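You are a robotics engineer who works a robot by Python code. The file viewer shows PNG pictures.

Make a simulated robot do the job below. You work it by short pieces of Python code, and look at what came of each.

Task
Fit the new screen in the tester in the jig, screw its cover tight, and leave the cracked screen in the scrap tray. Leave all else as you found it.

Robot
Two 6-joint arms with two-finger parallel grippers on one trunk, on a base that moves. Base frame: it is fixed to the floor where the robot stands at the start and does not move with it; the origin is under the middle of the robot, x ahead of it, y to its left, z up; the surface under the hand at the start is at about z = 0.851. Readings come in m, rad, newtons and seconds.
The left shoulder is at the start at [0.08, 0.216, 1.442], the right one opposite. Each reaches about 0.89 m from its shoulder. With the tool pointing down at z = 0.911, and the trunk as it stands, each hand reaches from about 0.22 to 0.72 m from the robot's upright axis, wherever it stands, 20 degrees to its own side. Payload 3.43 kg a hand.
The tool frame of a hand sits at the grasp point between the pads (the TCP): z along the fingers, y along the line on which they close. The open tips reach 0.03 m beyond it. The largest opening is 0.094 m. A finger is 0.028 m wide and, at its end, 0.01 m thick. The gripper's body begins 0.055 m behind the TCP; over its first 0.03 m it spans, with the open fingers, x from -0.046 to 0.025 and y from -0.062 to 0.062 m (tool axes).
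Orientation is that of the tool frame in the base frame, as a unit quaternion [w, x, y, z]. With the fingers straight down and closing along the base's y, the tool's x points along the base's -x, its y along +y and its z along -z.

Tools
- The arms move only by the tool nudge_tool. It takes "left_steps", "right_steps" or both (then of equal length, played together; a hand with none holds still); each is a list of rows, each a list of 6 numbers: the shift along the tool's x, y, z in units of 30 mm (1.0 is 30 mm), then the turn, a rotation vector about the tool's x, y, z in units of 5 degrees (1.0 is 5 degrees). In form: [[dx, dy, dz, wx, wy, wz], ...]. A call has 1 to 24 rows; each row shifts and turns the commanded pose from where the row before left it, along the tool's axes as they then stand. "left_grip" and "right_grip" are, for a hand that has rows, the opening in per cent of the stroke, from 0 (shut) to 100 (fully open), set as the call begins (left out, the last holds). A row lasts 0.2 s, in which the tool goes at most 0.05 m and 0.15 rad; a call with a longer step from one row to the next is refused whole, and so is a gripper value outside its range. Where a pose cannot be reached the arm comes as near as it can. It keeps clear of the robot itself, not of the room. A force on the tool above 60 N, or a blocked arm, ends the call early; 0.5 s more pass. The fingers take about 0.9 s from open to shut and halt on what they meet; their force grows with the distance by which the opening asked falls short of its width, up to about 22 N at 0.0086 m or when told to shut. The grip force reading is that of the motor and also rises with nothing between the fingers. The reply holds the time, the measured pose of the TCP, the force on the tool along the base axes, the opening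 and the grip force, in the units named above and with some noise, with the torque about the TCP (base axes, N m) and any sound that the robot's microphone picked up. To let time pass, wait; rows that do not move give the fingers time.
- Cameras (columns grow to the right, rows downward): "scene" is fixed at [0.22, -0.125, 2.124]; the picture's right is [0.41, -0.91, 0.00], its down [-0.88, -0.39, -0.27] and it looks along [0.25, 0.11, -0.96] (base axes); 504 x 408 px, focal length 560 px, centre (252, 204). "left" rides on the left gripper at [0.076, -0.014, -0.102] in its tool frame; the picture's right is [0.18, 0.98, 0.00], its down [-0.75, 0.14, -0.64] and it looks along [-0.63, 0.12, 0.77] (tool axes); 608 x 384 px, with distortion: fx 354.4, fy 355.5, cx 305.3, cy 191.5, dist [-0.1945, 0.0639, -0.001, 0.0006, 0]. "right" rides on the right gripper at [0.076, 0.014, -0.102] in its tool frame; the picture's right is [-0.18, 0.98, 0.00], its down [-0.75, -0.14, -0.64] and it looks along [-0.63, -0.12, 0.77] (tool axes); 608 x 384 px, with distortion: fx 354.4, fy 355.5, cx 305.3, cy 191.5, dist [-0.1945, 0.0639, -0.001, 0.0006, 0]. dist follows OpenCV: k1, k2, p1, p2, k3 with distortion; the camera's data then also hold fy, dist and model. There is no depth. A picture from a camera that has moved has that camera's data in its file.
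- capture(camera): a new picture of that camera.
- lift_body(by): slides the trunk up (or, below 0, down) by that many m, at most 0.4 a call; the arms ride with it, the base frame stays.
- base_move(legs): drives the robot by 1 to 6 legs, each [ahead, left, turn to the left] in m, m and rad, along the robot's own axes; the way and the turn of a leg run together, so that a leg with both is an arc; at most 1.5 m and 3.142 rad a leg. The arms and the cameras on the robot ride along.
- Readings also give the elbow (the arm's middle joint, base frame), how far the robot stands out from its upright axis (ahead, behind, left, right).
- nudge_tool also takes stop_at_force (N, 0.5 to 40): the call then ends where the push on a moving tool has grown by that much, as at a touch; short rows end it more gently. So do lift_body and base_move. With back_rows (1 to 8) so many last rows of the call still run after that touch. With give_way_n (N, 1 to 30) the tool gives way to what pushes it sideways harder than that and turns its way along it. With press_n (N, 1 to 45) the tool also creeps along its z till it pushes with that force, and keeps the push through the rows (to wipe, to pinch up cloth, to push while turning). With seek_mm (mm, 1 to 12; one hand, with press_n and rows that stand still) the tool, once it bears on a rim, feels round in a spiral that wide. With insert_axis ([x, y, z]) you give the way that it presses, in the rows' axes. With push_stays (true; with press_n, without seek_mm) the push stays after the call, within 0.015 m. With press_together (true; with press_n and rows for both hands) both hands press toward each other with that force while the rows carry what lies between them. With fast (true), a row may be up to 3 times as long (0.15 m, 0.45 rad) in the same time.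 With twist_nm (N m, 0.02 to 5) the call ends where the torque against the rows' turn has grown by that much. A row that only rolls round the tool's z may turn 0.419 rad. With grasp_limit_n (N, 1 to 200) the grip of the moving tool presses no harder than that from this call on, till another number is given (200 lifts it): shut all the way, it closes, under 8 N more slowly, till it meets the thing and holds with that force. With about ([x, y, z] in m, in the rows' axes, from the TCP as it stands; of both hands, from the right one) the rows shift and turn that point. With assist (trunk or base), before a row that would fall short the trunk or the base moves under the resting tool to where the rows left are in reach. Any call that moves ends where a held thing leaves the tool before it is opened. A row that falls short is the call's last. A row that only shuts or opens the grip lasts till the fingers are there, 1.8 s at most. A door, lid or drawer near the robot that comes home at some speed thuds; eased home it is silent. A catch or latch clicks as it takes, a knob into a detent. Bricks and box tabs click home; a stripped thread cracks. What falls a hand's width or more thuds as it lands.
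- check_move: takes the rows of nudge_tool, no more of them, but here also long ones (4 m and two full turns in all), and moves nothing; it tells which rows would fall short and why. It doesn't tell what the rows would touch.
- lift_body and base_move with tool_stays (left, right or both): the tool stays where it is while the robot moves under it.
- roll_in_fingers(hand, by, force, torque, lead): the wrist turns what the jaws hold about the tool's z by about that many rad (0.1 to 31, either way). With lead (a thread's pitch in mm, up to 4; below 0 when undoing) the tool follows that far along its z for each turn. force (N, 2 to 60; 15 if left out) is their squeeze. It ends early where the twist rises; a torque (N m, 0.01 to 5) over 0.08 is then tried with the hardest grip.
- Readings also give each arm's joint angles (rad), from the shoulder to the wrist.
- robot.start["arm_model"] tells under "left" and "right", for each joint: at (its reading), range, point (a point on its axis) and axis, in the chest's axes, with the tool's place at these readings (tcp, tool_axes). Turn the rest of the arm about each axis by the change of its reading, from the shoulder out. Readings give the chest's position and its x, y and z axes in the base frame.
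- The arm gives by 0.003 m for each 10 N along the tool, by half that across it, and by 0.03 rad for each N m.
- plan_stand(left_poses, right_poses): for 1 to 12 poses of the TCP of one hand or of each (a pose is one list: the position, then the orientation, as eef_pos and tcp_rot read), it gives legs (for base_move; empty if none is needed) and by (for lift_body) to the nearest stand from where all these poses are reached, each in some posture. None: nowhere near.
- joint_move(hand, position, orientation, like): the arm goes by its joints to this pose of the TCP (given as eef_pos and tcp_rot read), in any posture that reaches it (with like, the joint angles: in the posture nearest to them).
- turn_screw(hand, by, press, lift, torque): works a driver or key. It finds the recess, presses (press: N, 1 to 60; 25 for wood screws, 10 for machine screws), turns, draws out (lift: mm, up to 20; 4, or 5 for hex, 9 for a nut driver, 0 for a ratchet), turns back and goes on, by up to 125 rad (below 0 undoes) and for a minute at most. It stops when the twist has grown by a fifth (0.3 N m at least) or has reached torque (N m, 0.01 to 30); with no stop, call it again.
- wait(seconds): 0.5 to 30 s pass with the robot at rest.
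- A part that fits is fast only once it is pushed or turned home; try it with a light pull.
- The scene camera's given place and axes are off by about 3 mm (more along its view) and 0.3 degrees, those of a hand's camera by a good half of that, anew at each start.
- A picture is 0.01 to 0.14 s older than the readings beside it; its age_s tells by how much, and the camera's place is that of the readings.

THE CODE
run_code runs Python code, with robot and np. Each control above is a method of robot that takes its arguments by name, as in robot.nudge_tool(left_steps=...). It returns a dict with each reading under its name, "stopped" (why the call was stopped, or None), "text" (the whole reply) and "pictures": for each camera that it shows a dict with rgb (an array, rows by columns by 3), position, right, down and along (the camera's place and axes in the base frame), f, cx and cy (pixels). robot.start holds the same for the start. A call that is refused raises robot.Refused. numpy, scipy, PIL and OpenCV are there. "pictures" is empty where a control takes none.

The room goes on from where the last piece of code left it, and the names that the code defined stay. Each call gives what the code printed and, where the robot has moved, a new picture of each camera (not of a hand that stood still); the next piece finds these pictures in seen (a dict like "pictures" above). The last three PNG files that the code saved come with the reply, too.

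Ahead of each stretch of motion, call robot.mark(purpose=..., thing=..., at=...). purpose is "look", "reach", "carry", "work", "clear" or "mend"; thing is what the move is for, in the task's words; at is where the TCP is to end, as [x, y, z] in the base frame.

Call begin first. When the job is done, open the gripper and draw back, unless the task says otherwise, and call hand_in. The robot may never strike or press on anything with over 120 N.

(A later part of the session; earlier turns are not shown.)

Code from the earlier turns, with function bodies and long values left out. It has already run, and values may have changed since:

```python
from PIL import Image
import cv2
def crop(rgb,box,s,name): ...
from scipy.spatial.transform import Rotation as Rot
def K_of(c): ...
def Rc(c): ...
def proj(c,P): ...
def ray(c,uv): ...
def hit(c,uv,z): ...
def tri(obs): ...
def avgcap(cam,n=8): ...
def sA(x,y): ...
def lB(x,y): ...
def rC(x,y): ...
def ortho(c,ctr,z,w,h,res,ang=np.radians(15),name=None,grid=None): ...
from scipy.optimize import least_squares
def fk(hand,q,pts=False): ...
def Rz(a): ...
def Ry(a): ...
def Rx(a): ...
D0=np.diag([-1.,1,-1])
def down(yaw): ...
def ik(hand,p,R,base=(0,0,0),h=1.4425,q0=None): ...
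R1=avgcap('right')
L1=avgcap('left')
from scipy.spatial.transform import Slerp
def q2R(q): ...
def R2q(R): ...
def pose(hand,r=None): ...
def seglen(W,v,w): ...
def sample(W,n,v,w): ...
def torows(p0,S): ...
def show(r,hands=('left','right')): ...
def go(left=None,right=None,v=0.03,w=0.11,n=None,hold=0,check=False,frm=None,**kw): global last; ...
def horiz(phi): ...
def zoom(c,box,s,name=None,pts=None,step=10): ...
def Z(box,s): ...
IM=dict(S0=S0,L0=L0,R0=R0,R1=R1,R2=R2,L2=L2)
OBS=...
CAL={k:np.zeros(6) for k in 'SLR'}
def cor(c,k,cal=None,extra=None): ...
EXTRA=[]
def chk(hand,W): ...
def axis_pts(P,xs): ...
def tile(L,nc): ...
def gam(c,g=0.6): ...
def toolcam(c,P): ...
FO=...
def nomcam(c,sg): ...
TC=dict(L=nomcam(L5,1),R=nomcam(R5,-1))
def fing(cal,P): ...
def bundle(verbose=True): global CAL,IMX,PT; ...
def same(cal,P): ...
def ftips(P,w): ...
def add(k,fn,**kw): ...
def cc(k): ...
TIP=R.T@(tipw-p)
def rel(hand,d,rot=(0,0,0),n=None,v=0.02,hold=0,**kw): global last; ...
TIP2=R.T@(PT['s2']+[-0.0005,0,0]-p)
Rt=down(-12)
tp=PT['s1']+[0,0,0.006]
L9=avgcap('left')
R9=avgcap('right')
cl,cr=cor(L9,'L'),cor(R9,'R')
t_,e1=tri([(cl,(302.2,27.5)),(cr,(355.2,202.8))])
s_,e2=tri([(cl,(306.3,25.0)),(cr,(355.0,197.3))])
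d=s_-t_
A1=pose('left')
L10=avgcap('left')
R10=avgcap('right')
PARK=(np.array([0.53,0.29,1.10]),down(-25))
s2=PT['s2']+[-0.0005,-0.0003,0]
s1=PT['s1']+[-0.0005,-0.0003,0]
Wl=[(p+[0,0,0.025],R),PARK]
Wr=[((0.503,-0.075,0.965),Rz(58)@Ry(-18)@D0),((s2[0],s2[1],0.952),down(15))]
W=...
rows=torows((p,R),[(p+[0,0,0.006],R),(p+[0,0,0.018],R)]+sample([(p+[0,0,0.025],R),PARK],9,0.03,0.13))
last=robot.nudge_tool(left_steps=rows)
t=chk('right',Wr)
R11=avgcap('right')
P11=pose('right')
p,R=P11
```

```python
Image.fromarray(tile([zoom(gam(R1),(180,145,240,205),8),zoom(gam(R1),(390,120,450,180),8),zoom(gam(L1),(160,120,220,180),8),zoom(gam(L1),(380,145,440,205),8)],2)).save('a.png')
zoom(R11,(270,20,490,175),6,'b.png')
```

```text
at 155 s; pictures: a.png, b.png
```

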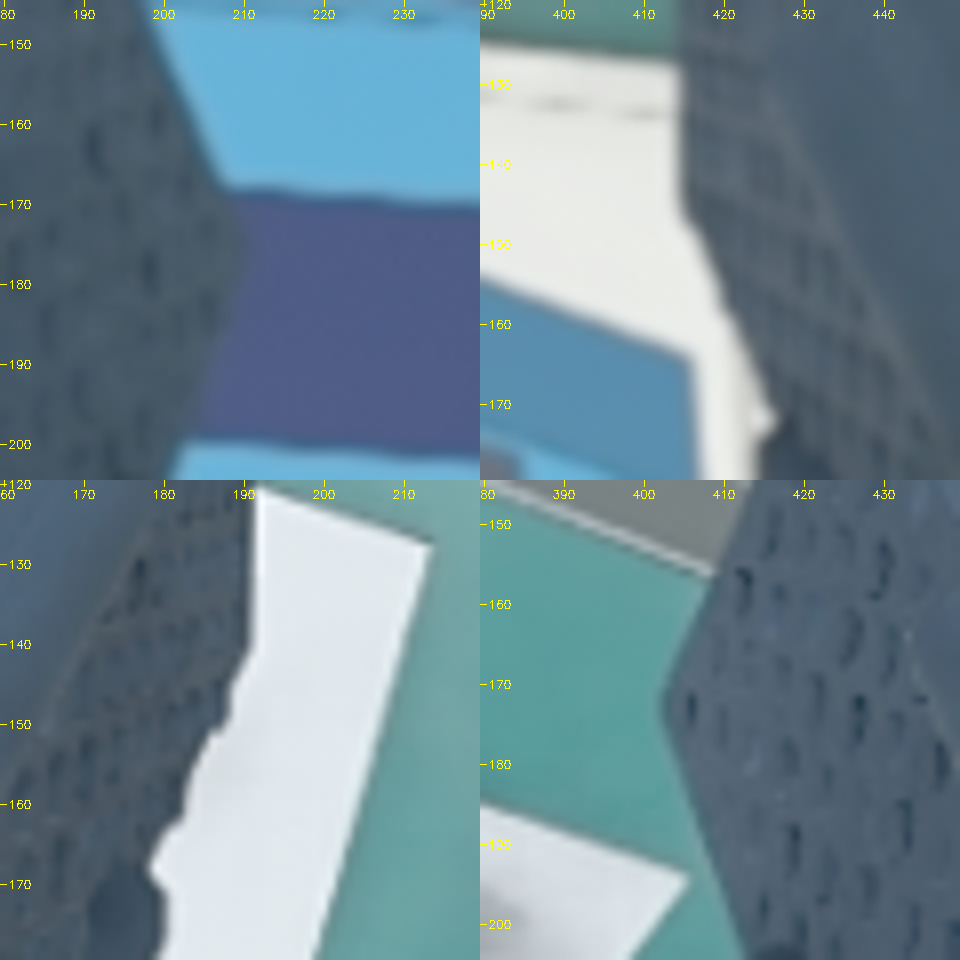

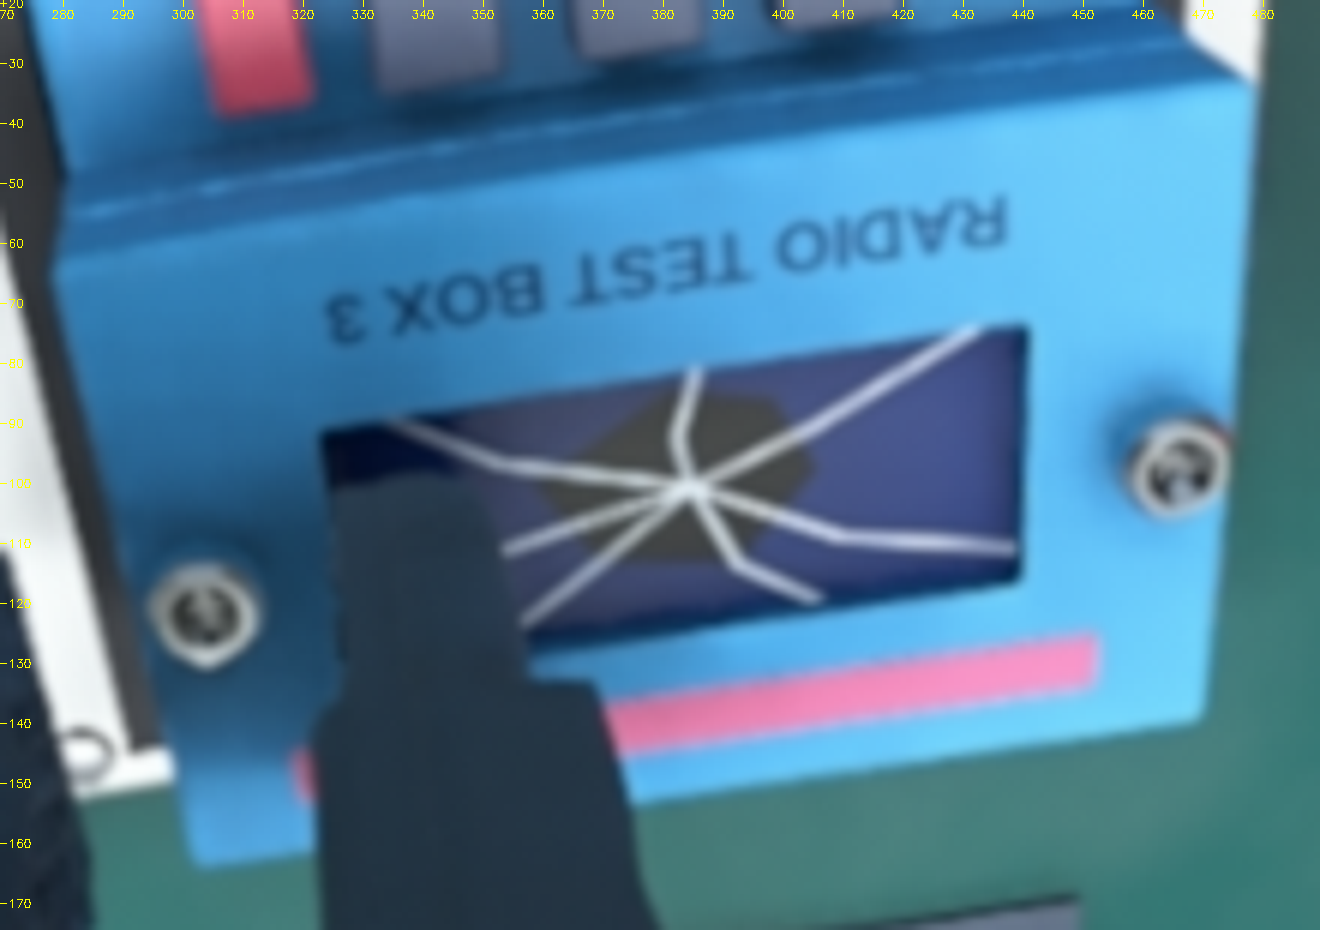

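```python
FO2=[(k,1,y,uv) for k,y,uv in FO]+[('R',-1,-.0469,(211,176.3)),('R',-1,.0469,(414.3,145.5)),('L',-1,-.047,(191,140.5)),('L',-1,.047,(401.6,173))]
def fres(cal,a,z,gp): return np.concatenate([(proj(cor(TC[k],k,cal),[sx*a,y+np.sign(y)*gp,z])[0]-uv) for k,sx,y,uv in FO2])
def ff(x):
    cal={k:np.r_[x[3*i:3*i+3],CAL[k][3:]] for i,k in enumerate('LR')}
    return fres(cal,x[6],0.03,x[7])
s=least_squares(ff,np.r_[np.zeros(6),0.014,0],x_scale=1e-3);print((s.x*1000).round(2),s.fun.round(1))
aa,gp=s.x[6:8]
def fing(cal,P): return fres(cal,aa,0.0296,gp)/0.6
EXTRA[0]=fing
r11=Z((270,20),6);IM['R11']=R11
del OBS['covTR']['L2']
add('R11',r11,jigTR=(74,801))
add('R11',lambda x,y:(x,y),matBL=(450.5,169.5),hL=(418.8,218))
del OBS['matBL']['R11'],OBS['hL']['R11']
bundle()
```

```text
[-0.23  0.24  4.19  0.9  -0.84 -1.05 13.8   0.79] [-0.1  0.1  0.2 -0.3 -0.1  0.3 -0.  -0.3  0.1 -0.4  0.2 -0.  -0.3  0.1
 -0.2  0.4  0.1 -0.   0.1 -0.2  0.2  0.1 -0.1  0. ]
S [-0.1  0.9  8.7] [-0.26 -0.21 -0.05]
L [-0.4  0.5  3.8] [ 0.04  0.15 -0.01]
R [ 0.8 -0.6 -1.2] [ 0.13 -0.09 -0.01]
   L0 [1.4 0.2 0.3] [-0.02  0.04  0.05]
   R0 [0.1 0.5 0.2] [ 0.   -0.01  0.03]
   R1 [-0.2 -0.2  0.3] [-0. -0.  0.]
   R2 [0.2 0.1 0.3] [-0.   -0.01 -0.  ]
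   L2 [-0.4  0.3  0.3] [ 0.01 -0.01 -0.01]
   L4 [-0.1  0.4 -0.2] [-0.02 -0.02  0.02]
   L6 [ 0.6 -0.5 -0.5] [ 0.03  0.05 -0.01]
   R6 [ 0.5  0.2 -0. ] [ 0.    0.03 -0.03]
   R11 [-2.6 -0.4 -0.1] [ 0.02 -0.07 -0.01]
jigTR [ 0.5651 -0.0328  0.8569] res 0.3
jigTL [0.5308 0.0935 0.857 ] res 0.7
jigBR [ 0.4538 -0.0628  0.857 ] res 0.4
matBL [0.5727 0.094  0.8509] res 0.3
matTL [0.6371 0.1111 0.8509] res 0.4
matBR [ 0.625  -0.0986  0.8509] res 0.2
matTR [ 0.6889 -0.0817  0.8511] res 0.6
labBL [ 0.6117 -0.0225  0.8519] res 0.4
labTL [ 0.6243 -0.019   0.8521] res 0.4
labBR [ 0.6284 -0.0847  0.8519] res 0.4
labTR [ 0.6416 -0.0813  0.852 ] res 0.3
scrBL [ 0.636  -0.023   0.8701] res 0.6
scrBR [ 0.6456 -0.0816  0.87  ] res 0.7
scrTR [ 0.673  -0.0773  0.8703] res 0.4
scrTL [ 0.663  -0.0184  0.8701] res 0.4
blkBR [0.6119 0.0254 0.8648] res 0.4
blkTL [0.6182 0.0927 0.8649] res 0.6
hL [0.6108 0.0763 0.8649] res 0.2
hR [0.6201 0.0415 0.8649] res 0.3
s1 [0.4915 0.0542 0.9078] res 0.4
covTL [0.5161 0.0675 0.9042] res 0.5
covBL [0.4627 0.0533 0.9041] res 0.2
covTR [ 0.5395 -0.0179  0.9041] res 0.4
s2 [ 0.5113 -0.019   0.9079] res 0.2
crack [0.5013 0.0189 0.9015] res 0.4
winTR [ 0.5193 -0.0054  0.9047] res 0.1
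winTL [0.5046 0.047  0.9046] res 0.3
winBL [0.4834 0.0407 0.9045] res 0.1
at 155 s; pictures: none, as the robot has not moved
```

```python
del OBS['jigTR']['R11'];IM.pop('R11');bundle(False)
CR=cor(TC['R'],'R');CL=cor(TC['L'],'L')
def wcam(C,P,img=None):
    p,R=P;d=dict(C);d['position']=p+R@C['position']
    for k in ('right','down','along'): d[k]=R@C[k]
    if img is not None: d['rgb']=img['rgb']
    return d
def fkpose(h,r=None):
    r=r or last;T,RR=fk(h,r[h+'_joint angles']);B=np.array(r['chest axes']).T
    u,s,vt=np.linalg.svd(B@RR);return B@T+r['chest position'],u@vt
def campose(c,k):
    R=Rc(c)@Rc(TC[k]).T;return c['position']-R@TC[k]['position'],R
print(pose('right')[0],fkpose('right')[0],campose(R11,'R')[0])
def best(h,c=None):
    L=[pose(h),fkpose(h),fkpose(h)]+([campose(c,h[0].upper())] if c is not None else [])
    return np.mean([x[0] for x in L],0),Rot.from_matrix([x[1] for x in L]).mean().as_matrix()
B11=best('right',R11);c=wcam(CR,B11,R11)
for z in (0.908,0.909,0.910):
    a,b=hit(c,r11(205,614),z),hit(c,r11(1179,470),z);print(z,a,b,np.linalg.norm(a-b),a-B11[0])
COV=[hit(c,r11(*uv),0.9042) for uv in [(50,272),(1258,80),(1204,718),(194,870)]]
print(np.array(COV),[np.linalg.norm(COV[i]-COV[i-1]).round(4) for i in range(4)],np.mean(COV,0))
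print('head',np.linalg.norm(hit(c,r11(148,610),0.908)-hit(c,r11(264,610),0.908)))
```

```text
S [-0.   0.8  9.1] [-0.27 -0.2  -0.05]
L [-0.3  0.5  3.8] [ 0.05  0.12 -0.03]
R [ 0.8 -0.6 -1.2] [ 0.13 -0.07 -0.02]
   L0 [1.1 0.1 0.2] [-0.01  0.04  0.05]
   R0 [0.  0.4 0.3] [ 0.   -0.02  0.03]
   R1 [-0.4 -0.3  0.2] [ 0.01 -0.02  0.  ]
   R2 [0.  0.  0.3] [ 0.   -0.01 -0.01]
   L2 [-0.6  0.4  0.4] [ 0.   -0.02 -0.01]
   L4 [-0.2  0.4 -0.3] [-0.02 -0.02  0.01]
   L6 [ 0.5 -0.5 -0.5] [ 0.03  0.04 -0.02]
   R6 [ 0.5  0.1 -0.2] [ 0.01  0.03 -0.03]
[ 0.5092 -0.0192  0.9533] [ 0.5093 -0.0171  0.9533] [ 0.5103 -0.0182  0.9532]
0.908 [ 0.5119 -0.018   0.908 ] [0.4919 0.0561 0.908 ] 0.07681252095161883 [ 0.0024 -0.0001 -0.0453]
0.909 [ 0.5114 -0.0181  0.909 ] [0.4915 0.0556 0.909 ] 0.0762923823717566 [ 0.0019 -0.0002 -0.0443]
0.91 [ 0.5108 -0.0181  0.91  ] [0.4911 0.055  0.91  ] 0.07577224379189432 [ 0.0013 -0.0002 -0.0433]
[[ 0.4865 -0.0313  0.9042]
 [ 0.4628  0.0541  0.9042]
 [ 0.5157  0.0685  0.9042]
 [ 0.5394 -0.017   0.9042]] [np.float64(0.0548), np.float64(0.0887), np.float64(0.0548), np.float64(0.0887)] [0.5011 0.0186 0.9042]
head 0.009086977129928231
at 155 s; pictures: none, as the robot has not moved
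```

```python
S2W=np.array([0.5108,-0.0181]);S1W=np.array([0.4911,0.055])
def lev(R,yaw): return Rot.from_matrix(down(yaw)@R.T).as_rotvec(degrees=True)
robot.mark(purpose="reach",thing="right cover screw",at=[0.5108,-0.0181,0.9358])
rel('right',np.r_[S2W,0.9358]-B11[0],rot=lev(B11[1],15),stop_at_force=4)
assert last['stopped'] is None
robot.mark(purpose="work",thing="right cover screw",at=[0.5108,-0.0181,0.94])
last=robot.roll_in_fingers(hand='right',by=-31,force=15,lead=-0.9);show(last,('right',))
```

```text
t 156.6 stopped: None
right [ 0.5109 -0.0195  0.9356] x [-0.966 -0.26   0.004] z [-0.004 -0.001 -1.   ] F [0.6, -0.2, -0.5] T [-0.04, 0.02, 0.01] w 0.021 gf 0.0
  > right joints allow a turn about the tool's z of: [2.793, -2.967]
t 208.1 stopped: it has come off its thread and is still held
right [ 0.5131 -0.0184  0.9438] x [ 0.967 -0.254 -0.009] z [-0.011 -0.009 -1.   ] F [-0.4, 0.0, -0.1] T [0.0, 0.0, 0.0] w 0.0079 gf 14.3
  > fingers rolled: -18.326
  > strokes: 7
  > stopped: it has come off its thread and is still held
at 208 s; pictures: scene, right
```

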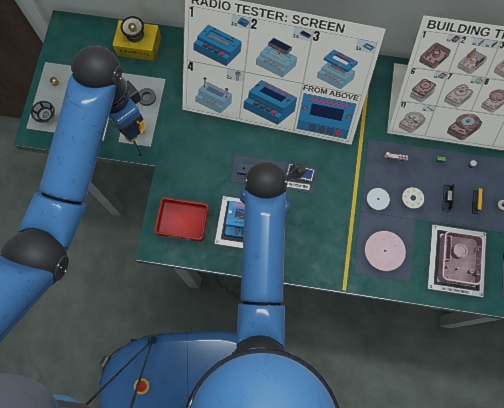

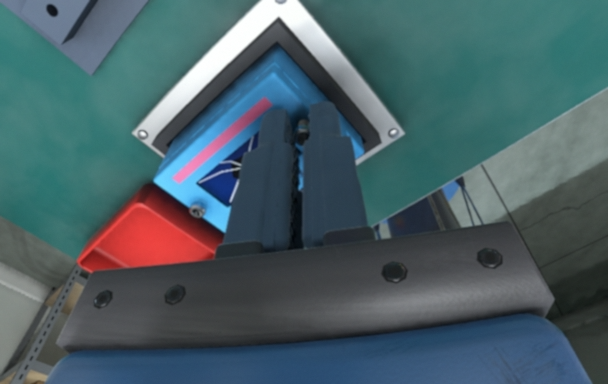

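```python
p,R=pose('right');hR=PT['hR'].copy();hL=PT['hL'].copy()
robot.mark(purpose="carry",thing="right cover screw",at=[hR[0],hR[1],0.897])
rel('right',(0,0,0.022),v=0.008)
W=[((0.585,0.025,0.96),down(60)),((hR[0],hR[1],0.92),down(15))]
t=chk('right',W);assert t.startswith('every'),t
go(right=W,w=0.13)
L12=avgcap('left');R12=avgcap('right');B12=best('right',R12)
Image.fromarray(tile([zoom(gam(R12),(260,70,340,160),8),zoom(gam(L12),(80,120,160,210),8)],2)).save('a.png')
```

```text
t 209.3 stopped: None
right [ 0.511  -0.0193  0.968 ] x [ 0.967 -0.254 -0.009] z [-0.011 -0.009 -1.   ] F [-0.5, 0.0, 0.7] T [0.0, -0.05, 0.0] w 0.0079 gf 13.9
  > right joints allow a turn about the tool's z of: [5.411, -0.349]
t 214.2 stopped: None
right [0.622  0.0422 0.9185] x [-0.966 -0.26  -0.006] z [ 0.006  0.001 -1.   ] F [-0.9, 0.0, 0.4] T [-0.04, -0.01, -0.01] w 0.0079 gf 13.8
  > right joints allow a turn about the tool's z of: [2.793, -3.142]
  err right [ 2.1  1.  -1.5] [ 0.04 -0.34  0.06]
at 214 s; pictures: scene, right, a.png
```

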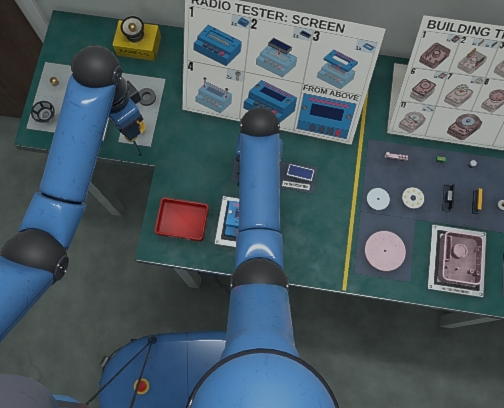

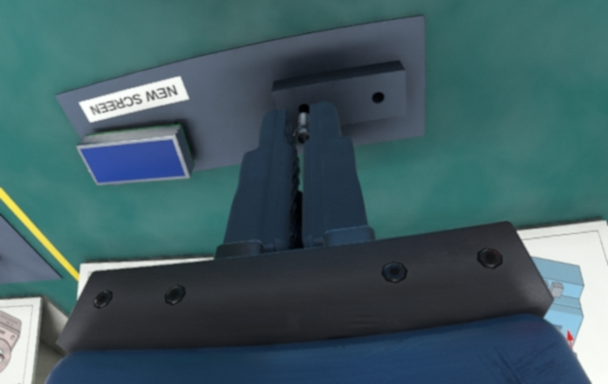

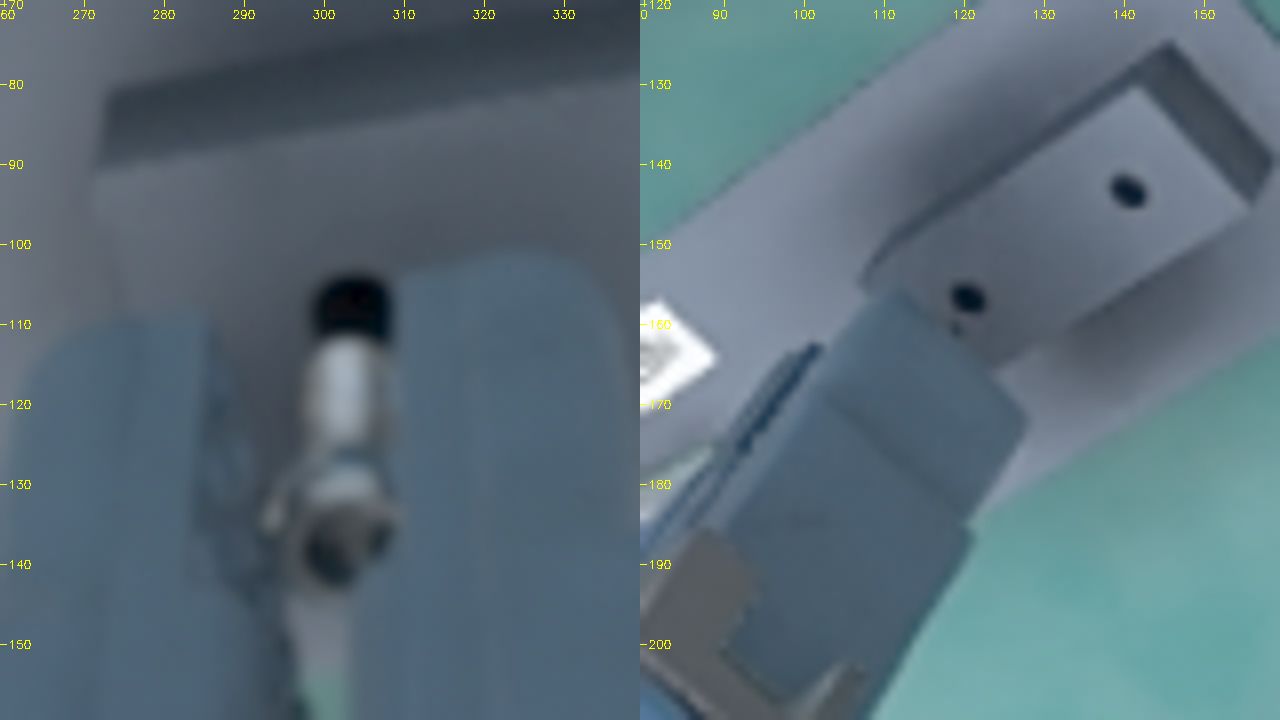

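```python
def blob(c,uv,r=8,frac=0.5):
    g_=c['rgb'].astype(float).mean(2);u,v=int(round(uv[0])),int(round(uv[1]));w=g_[v-r:v+r+1,u-r:u+r+1]
    bg=np.median(np.r_[w[0],w[-1],w[:,0],w[:,-1]]);m=np.clip((bg-w)/(bg-w.min()),0,1);m[m<0.2]=0
    yy,xx=np.mgrid[-r:r+1,-r:r+1];return np.array([u+(m*xx).sum()/m.sum(),v+(m*yy).sum()/m.sum()]),np.sqrt(m.sum()/np.pi)
print(B12[0],pose('right')[0],fkpose('right')[0])
for z in (0.024,0.026,0.028): print('head',hit(CR,(302,137),z))
for z in (0.040,0.042,0.044,0.046): print('tip',hit(CR,(302.7,115.8),z))
b,rad=blob(R12,(378,97),10);print(b,rad)
for z in (0.053,0.054,0.055): 
    a_,b_=hit(CR,(303.4,108.3),z),hit(CR,b,z);print('hole',a_,b_,np.linalg.norm(a_-b_))
c=wcam(CR,B12);print(hit(c,(303.4,108.3),0.865),hit(c,b,0.865),hR,hL)
print(tri([(c,(302.7,115.8)),(cor(L12,'L'),(118.5,161.5))]))
```

```text
[0.6207 0.0426 0.9192] [0.622  0.0422 0.9185] [0.6201 0.043  0.9195]
head [ 0.0024 -0.0003  0.024 ]
head [ 0.0013 -0.0006  0.026 ]
head [ 0.0001 -0.0008  0.028 ]
tip [0.0038 0.0001 0.04  ]
tip [ 0.0028 -0.0001  0.042 ]
tip [ 0.0017 -0.0003  0.044 ]
tip [ 0.0007 -0.0005  0.046 ]
[377.5862  97.1259] 5.524289571880136
hole [ 0.001  -0.0002  0.053 ] [0.0007 0.0357 0.053 ] 0.03592395512782162
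hole [ 0.0005 -0.0003  0.054 ] [0.0002 0.0359 0.054 ] 0.0361545825893687
hole [ 0.0001 -0.0004  0.055 ] [-0.0003  0.036   0.055 ] 0.036385210050915766
[0.6207 0.0422 0.865 ] [0.6115 0.0773 0.865 ] [0.6199 0.0412 0.8651] [0.6106 0.076  0.8651]
(array([0.6199, 0.0419, 0.8743]), [array([-0. ,  0.2]), array([-0. , -0.1])])
at 214 s; pictures: none, as the robot has not moved
```

```python
def line(hand,steps,**kw):
    global last
    R=pose(hand)[1];rows=[[float(x) for x in np.r_[R.T@np.array(s,float)/0.03,0,0,0]] for s in steps]
    last=robot.nudge_tool(**{hand+'_steps':rows},**kw);show(last,(hand,));print('  best',best(hand)[0]);return last
robot.mark(purpose="carry",thing="right cover screw",at=[hR[0],hR[1],0.897])
line('right',[(0.0006,0.0003,-0.006)]+[(0,0,-0.002)]*8,stop_at_force=3)
```

```text
t 216.7 stopped: stopped in row 9 (right hand): the force on the tool changed by as much as was asked; the commanded pose now lies on the row's line, as far along as the tool got
right [0.6215 0.041  0.8974] x [-0.965 -0.262 -0.006] z [ 0.006  0.001 -1.   ] F [0.1, 1.0, 1.0] T [0.03, -0.02, 0.02] w 0.0079 gf 13.7
  > right joints allow a turn about the tool's z of: [2.793, -3.142]
  > stopped in row 9 (right hand): the force on the tool changed by as much as was asked; the commanded pose now lies on the row's line, as far along as the tool got
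  best [0.6207 0.0427 0.8982]
at 217 s; pictures: scene, right
```

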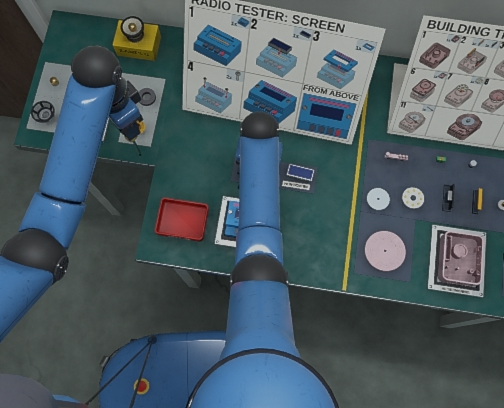

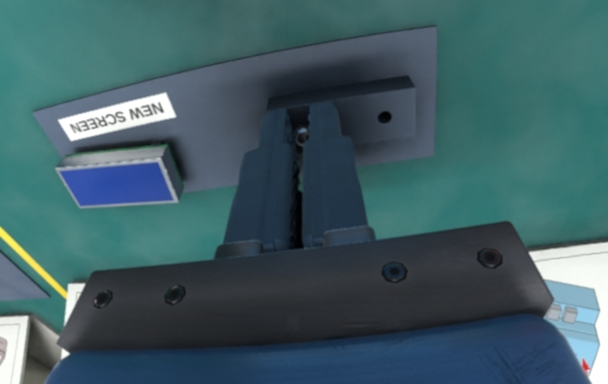

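```python
HR_POSE=best('right')
def grip(hand,g,**kw):
    global last
    last=robot.nudge_tool(**{hand+'_steps':[[0]*6],hand+'_grip':g},**kw);show(last,(hand,));return last
def hop(hand,p1,R1_,zup,**kw):
    p,R=pose(hand);b=best(hand)[0];off=p-b;p1=np.array(p1,float)+off
    d=p1-p;W=[(np.r_[p[:2],p[2]+0.6*(zup-p[2])],R),(np.r_[p[:2]+0.25*d[:2],zup],Slerp([0,1],Rot.from_matrix([R,R1_]))(0.25).as_matrix()),(np.r_[p[:2]+0.8*d[:2],zup],Slerp([0,1],Rot.from_matrix([R,R1_]))(0.85).as_matrix()),(p1,R1_)]
    t=chk(hand,W);assert t.startswith('every'),t
    go(**{hand:W},**kw);print('  best',best(hand)[0])
robot.mark(purpose="clear",thing="right cover screw",at=[hR[0],hR[1],0.93])
grip('right',22)
robot.mark(purpose="reach",thing="left cover screw",at=[S1W[0],S1W[1],0.9358])
hop('right',np.r_[S1W,0.952],down(15),0.96,v=0.025)
R13=avgcap('right');B13=best('right',R13);L13=avgcap('left')
Image.fromarray(tile([zoom(R13,(260,80,340,160),8),zoom(L13,(90,120,170,200),8)],2)).save('a.png')
```

```text
t 217.8 stopped: None
right [0.621  0.0406 0.8972] x [-0.965 -0.262 -0.006] z [ 0.006  0.001 -1.   ] F [-0.6, -0.3, 0.6] T [0.0, 0.01, 0.0] w 0.0201 gf 0.0
  > right joints allow a turn about the tool's z of: [2.793, -3.142]
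t 220.0 stopped: None
right [0.4922 0.055  0.9523] x [-0.965 -0.262  0.   ] z [ 0.    -0.002 -1.   ] F [0.5, -0.1, -0.3] T [-0.01, 0.0, 0.02] w 0.0201 gf 0.0
  > right joints allow a turn about the tool's z of: [2.618, -3.316]
  err right [0.4 1.8 1.3] [-0.11 -0.01  0.17]
  best [0.4914 0.0554 0.953 ]
at 220 s; pictures: scene, right, a.png
```

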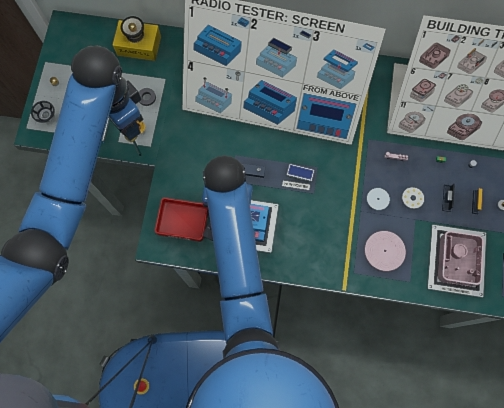

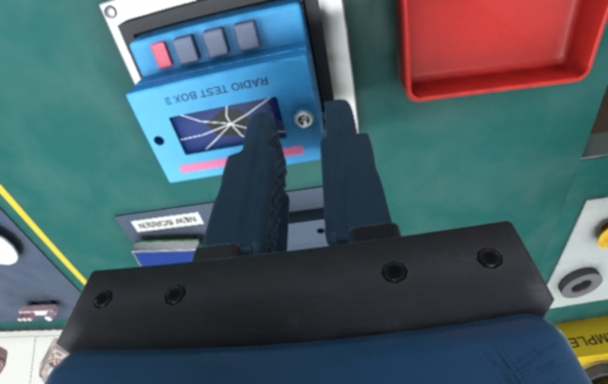

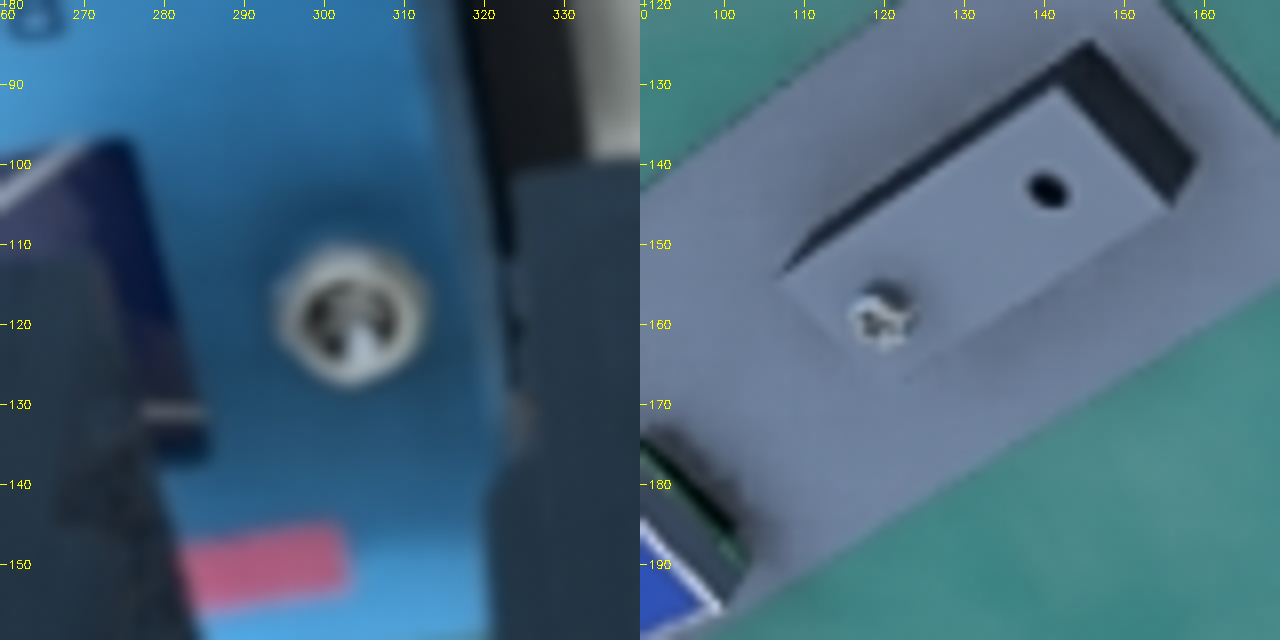

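```python
c=wcam(CR,B13,R13);s=hit(c,(303.3,119.7),0.9099);b,rad=blob(R13,(159,141),9);print(s,s-B13[0],'hole2',hit(c,b,0.9043),rad)
robot.mark(purpose="reach",thing="left cover screw",at=[s[0],s[1],0.9358])
assert np.linalg.norm((s-B13[0])[:2])<0.003
rel('right',np.r_[s[:2],0.9358]-B13[0],stop_at_force=4)
assert last['stopped'] is None
robot.mark(purpose="work",thing="left cover screw",at=[s[0],s[1],0.94])
last=robot.roll_in_fingers(hand='right',by=-31,force=15,lead=-0.9);show(last,('right',));print(best('right')[0])
```

```text
[0.4916 0.0548 0.9099] [ 0.     -0.0004 -0.0433] hole2 [ 0.5117 -0.0191  0.9043] 4.470726714331938
t 221.0 stopped: None
right [0.4925 0.0546 0.9355] x [-0.967 -0.254  0.   ] z [ 0.    -0.002 -1.   ] F [1.1, 0.6, -0.3] T [-0.04, 0.01, 0.0] w 0.0201 gf 0.1
  > right joints allow a turn about the tool's z of: [2.618, -3.316]
t 273.3 stopped: it has come off its thread and is still held
right [0.4916 0.0546 0.9429] x [ 0.995  0.098 -0.009] z [-0.007 -0.016 -1.   ] F [0.2, -0.1, -0.7] T [-0.06, 0.01, -0.02] w 0.0082 gf 14.0
  > fingers rolled: -18.675
  > strokes: 7
  > stopped: it has come off its thread and is still held
[0.4913 0.0556 0.9435]
at 273 s; pictures: scene, right
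```

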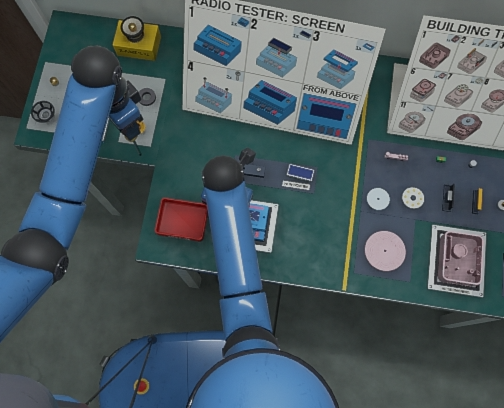

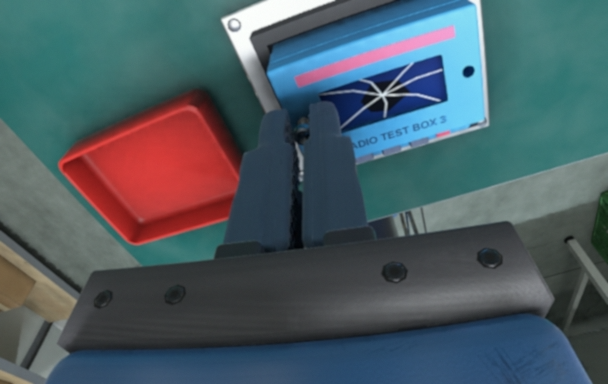

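```python
R14=avgcap('right');B14=best('right',R14)
p,R=pose('right');off=p-B14[0]
robot.mark(purpose="carry",thing="left cover screw",at=[hL[0],hL[1],0.898])
up=[(p+[0,0,z],R) for z in (0.004,0.011,0.021)]
W=[up[-1],(np.array([0.57,0.068,0.962]),down(85)),(np.array([0.6115,0.0773,0.92])+off,down(15))]
rows=torows((p,R),up+sample(W,21,0.03,0.14))
mx=max(np.radians(5*np.linalg.norm(r[3:])) for r in rows);print(mx)
if mx>0.149:
    last=robot.nudge_tool(right_steps=rows[:3]);show(last,('right',))
    rows=torows(up[-1],sample(W,24,0.03,0.14))
t=robot.check_move(right_steps=rows)['text'];assert t.startswith('every'),t
last=robot.nudge_tool(right_steps=rows);show(last,('right',))
L15=avgcap('left');R15=avgcap('right');B15=best('right',R15);print(B15[0])
Image.fromarray(tile([zoom(gam(R15),(260,70,340,160),8),zoom(gam(L15),(100,110,180,200),8)],2)).save('a.png')
```

```text
0.15349892657352832
t 274.5 stopped: None
right [0.4919 0.0556 0.9646] x [ 0.995  0.098 -0.009] z [-0.007 -0.016 -1.   ] F [-0.4, -0.9, -0.4] T [0.0, 0.0, -0.03] w 0.0082 gf 14.2
  > right joints allow a turn about the tool's z of: [5.585, -0.349]
t 279.7 stopped: None
right [0.6127 0.0762 0.9185] x [-0.967 -0.256  0.004] z [-0.004  0.001 -1.   ] F [0.4, -0.4, 0.2] T [0.04, 0.01, 0.01] w 0.0082 gf 14.0
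  > right joints allow a turn about the tool's z of: [2.793, -3.142]
[0.6121 0.0767 0.9196]
at 280 s; pictures: scene, right, a.png
```

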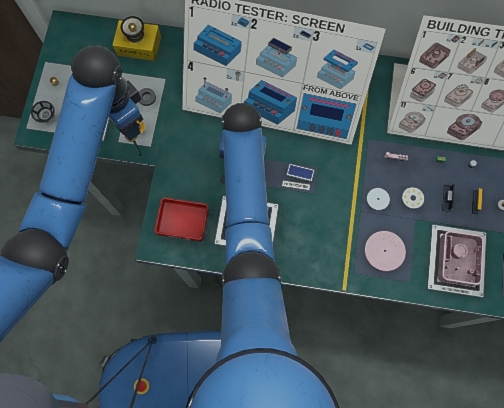

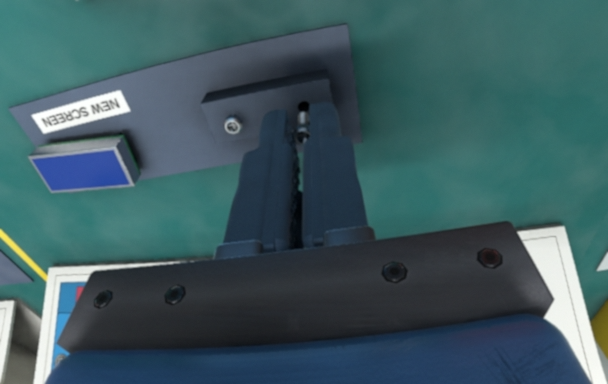

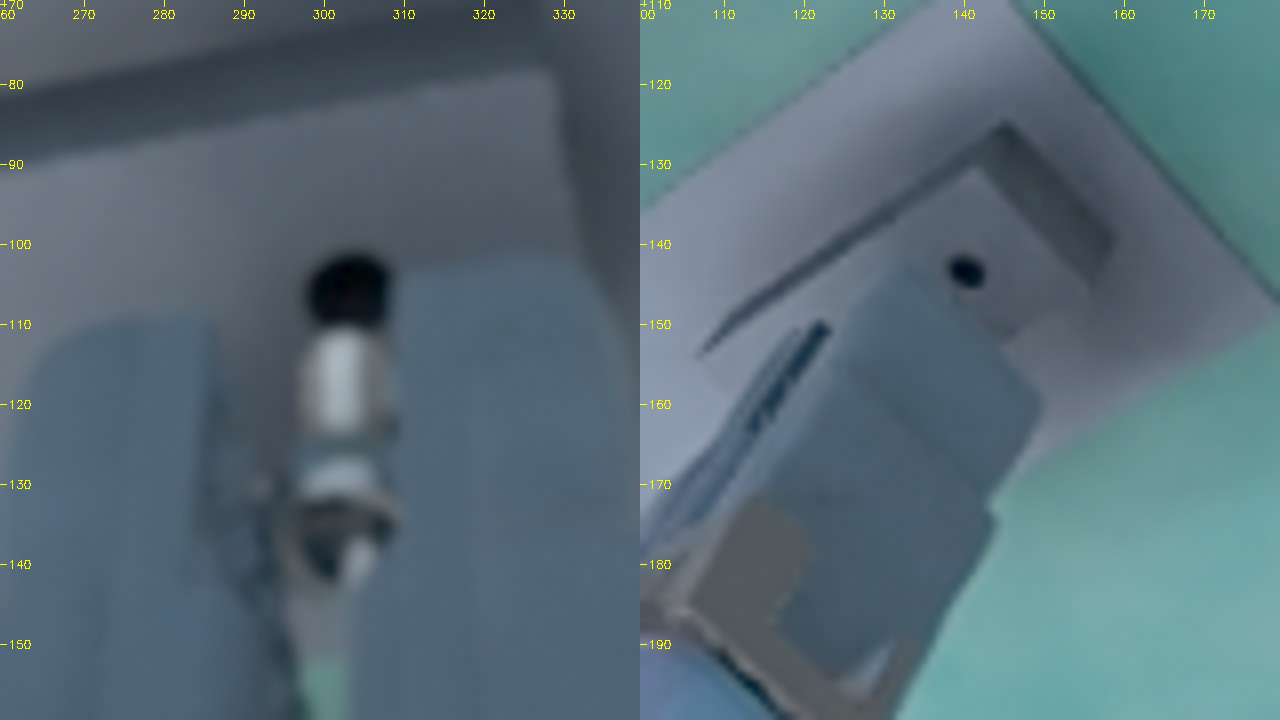

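```python
c=wcam(CR,B15,R15);tp=B15[0]+B15[1]@hit(CR,(302.3,114.8),0.045);h=hit(c,(303.1,105.8),0.865);print(tp,h,h-tp)
d=h-tp;assert np.linalg.norm(d[:2])<0.002
line('right',[(d[0],d[1],-0.006)]+[(0,0,-0.002)]*8,stop_at_force=3)
HL_POSE=best('right')
if HL_POSE[0][2]<0.900:
    robot.mark(purpose="clear",thing="left cover screw",at=[hL[0],hL[1],0.93])
    grip('right',22)
```

```text
[0.6104 0.0758 0.8746] [0.6104 0.0761 0.865 ] [ 0.      0.0003 -0.0096]
t 282.4 stopped: None
right [0.6118 0.0768 0.8972] x [-0.966 -0.258  0.002] z [-0.002  0.002 -1.   ] F [0.4, 0.6, 0.3] T [-0.02, -0.01, 0.01] w 0.0082 gf 14.5
  > right joints allow a turn about the tool's z of: [2.793, -3.142]
  best [0.6112 0.0775 0.8976]
t 283.9 stopped: None
right [0.6122 0.0769 0.8975] x [-0.966 -0.258  0.002] z [-0.002  0.002 -1.   ] F [0.9, -1.2, -0.3] T [-0.03, -0.02, -0.01] w 0.0201 gf 0.1
  > right joints allow a turn about the tool's z of: [2.793, -3.142]
at 284 s; pictures: scene, right
```

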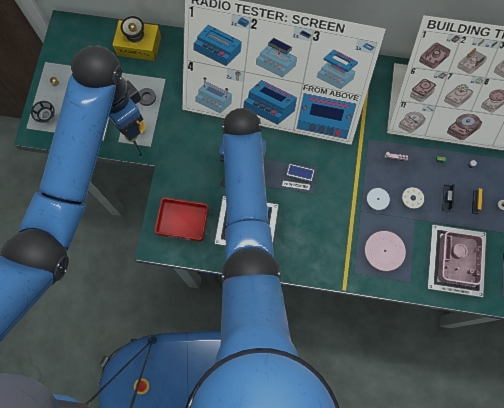

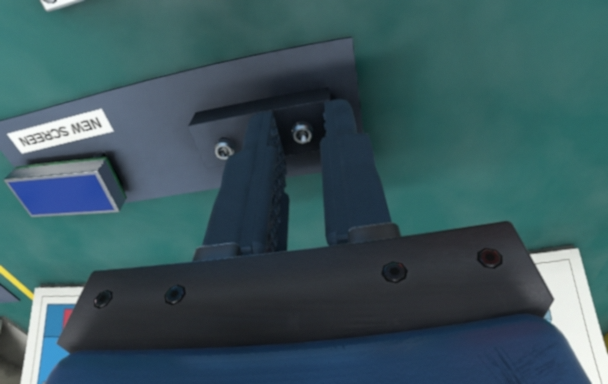

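```python
robot.mark(purpose="reach",thing="cover",at=[0.5013,0.0182,0.9265])
line('right',[(0,0,0.008),(0,0,0.014)])
hop('right',[0.5013,0.0182,0.948],down(15.4),0.958,v=0.022,right_grip=100)
R16=avgcap('right');B16=best('right',R16);L16=avgcap('left')
c=wcam(CR,B16,R16)
def og(c,ctr,z,w,h,res,ang,name=None,step=0.01):
    im=ortho(c,ctr,z,w,h,res,np.radians(ang)).copy();ny,nx=im.shape[:2];k=step/res
    for i in range(-20,21):
        for j in range(-20,21):
            X,Y=int(round(nx/2+i*k)),int(round(ny/2+j*k))
            if 0<=X<nx and 0<=Y<ny: cv2.drawMarker(im,(X,Y),(255,0,0),cv2.MARKER_CROSS,15 if i==j==0 else 5,1)
    if name: Image.fromarray(im).save(name)
    return im
og(c,B16[0],0.9043,0.12,0.09,0.0001,15.4,'a.png');print(B16[0])
```

```text
t 284.8 stopped: None
right [0.6112 0.0775 0.9202] x [-0.966 -0.258  0.002] z [-0.002  0.002 -1.   ] F [-0.7, 0.2, -0.4] T [0.02, -0.01, 0.01] w 0.0201 gf 0.1
  > right joints allow a turn about the tool's z of: [2.793, -3.142]
  best [0.6113 0.0779 0.9203]
t 287.0 stopped: None
right [0.5008 0.018  0.9469] x [-0.964 -0.266  0.001] z [ 0.001 -0.006 -1.   ] F [-0.1, 0.2, -0.4] T [0.03, 0.01, -0.03] w 0.0942 gf 0.0
  > right joints allow a turn about the tool's z of: [2.793, -3.142]
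  err right [-0.4  0.2 -1. ] [-0.34 -0.05  0.  ]
  best [0.5008 0.0186 0.9479]
[0.5009 0.0183 0.948 ]
at 287 s; pictures: scene, right, a.png
```

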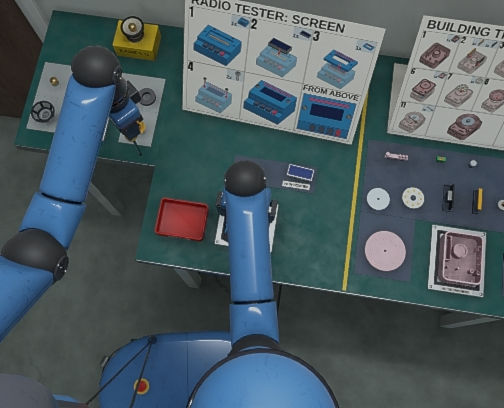

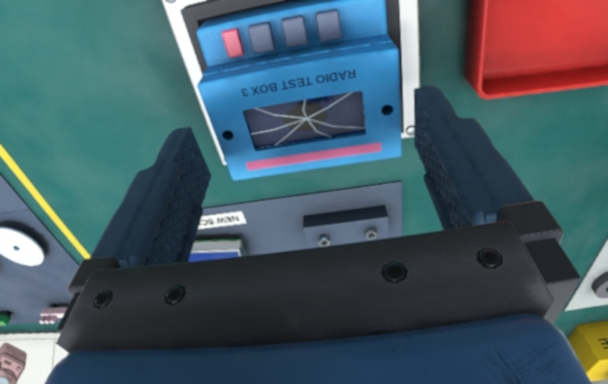

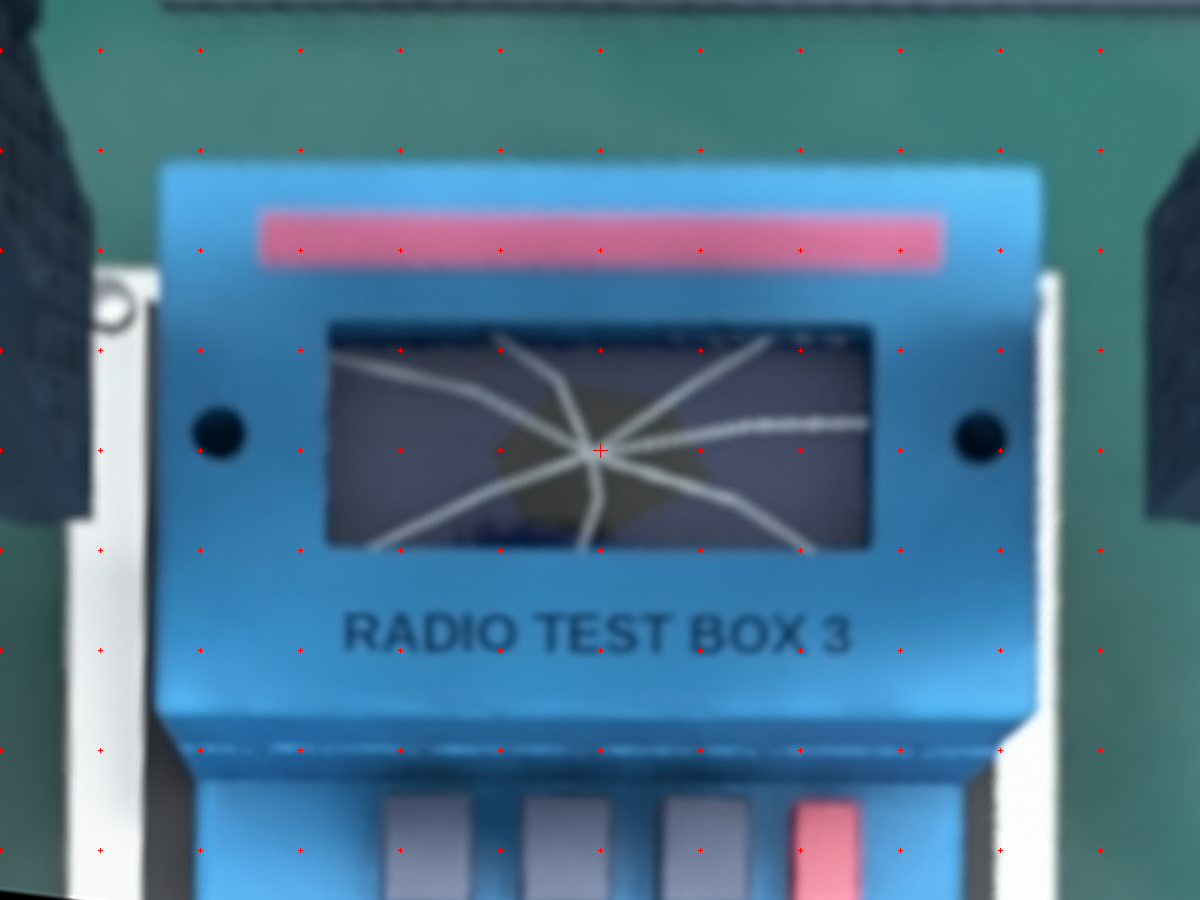

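```python
YAW=15.1;U=Rz(YAW)[:,0];V=Rz(YAW)[:,1]
CC=B16[0]+0.0013*U+0.0001*V;CC[2]=0.9043;print(CC)
robot.mark(purpose="reach",thing="cover",at=[CC[0],CC[1],0.927])
rel('right',np.r_[CC[:2],0.927]-B16[0],rot=lev(B16[1],YAW),v=0.01,stop_at_force=4)
assert last['stopped'] is None
grip('right',0);COV_POSE=best('right');R17=avgcap('right');print(COV_POSE[0])
robot.mark(purpose="carry",thing="cover",at=[0.53,-0.115,0.884])
line('right',[(0,0,0.002),(0,0,0.004),(0,0,0.005),(0,0,0.005),(0,0,0.005)],stop_at_force=10)
```

```text
[0.5021 0.0188 0.9043]
t 288.4 stopped: None
right [0.5027 0.0185 0.9262] x [-0.964 -0.266  0.001] z [ 0.001 -0.006 -1.   ] F [0.2, -0.2, -0.3] T [-0.01, 0.0, 0.0] w 0.0942 gf 0.0
  > right joints allow a turn about the tool's z of: [2.793, -3.142]
t 289.7 stopped: None
right [0.5027 0.0184 0.9267] x [-0.965 -0.264  0.003] z [-0.001 -0.004 -1.   ] F [0.3, -0.2, 1.6] T [-0.04, -0.04, -0.02] w 0.0883 gf 21.9
  > right joints allow a turn about the tool's z of: [2.793, -3.142]
[0.5025 0.0184 0.9272]
t 291.1 stopped: None
right [0.5038 0.0165 0.9474] x [-0.964 -0.266 -0.002] z [ 0.002  0.    -1.   ] F [-0.2, -0.1, -0.2] T [-0.01, -0.01, 0.0] w 0.0883 gf 22.3
  > right joints allow a turn about the tool's z of: [2.793, -3.142]
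  best [0.5033 0.0177 0.948 ]
at 291 s; pictures: scene, right
```

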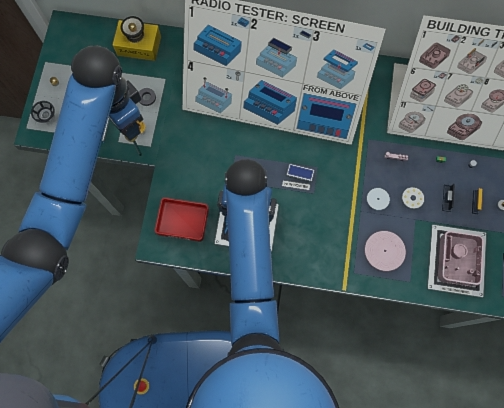

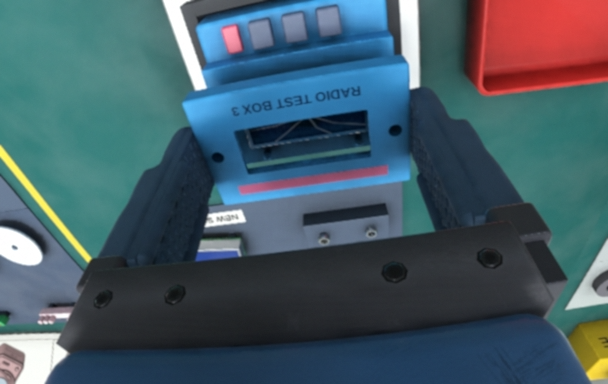

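```python
R18=avgcap('right');L18=avgcap('left');B18=best('right',R18)
zoom(gam(R18),(180,20,430,210),5,'a.png')
zoom(gam(L18,0.8),(0,0,130,140),8,'b.png')
```

```text
at 291 s; pictures: a.png, b.png
```

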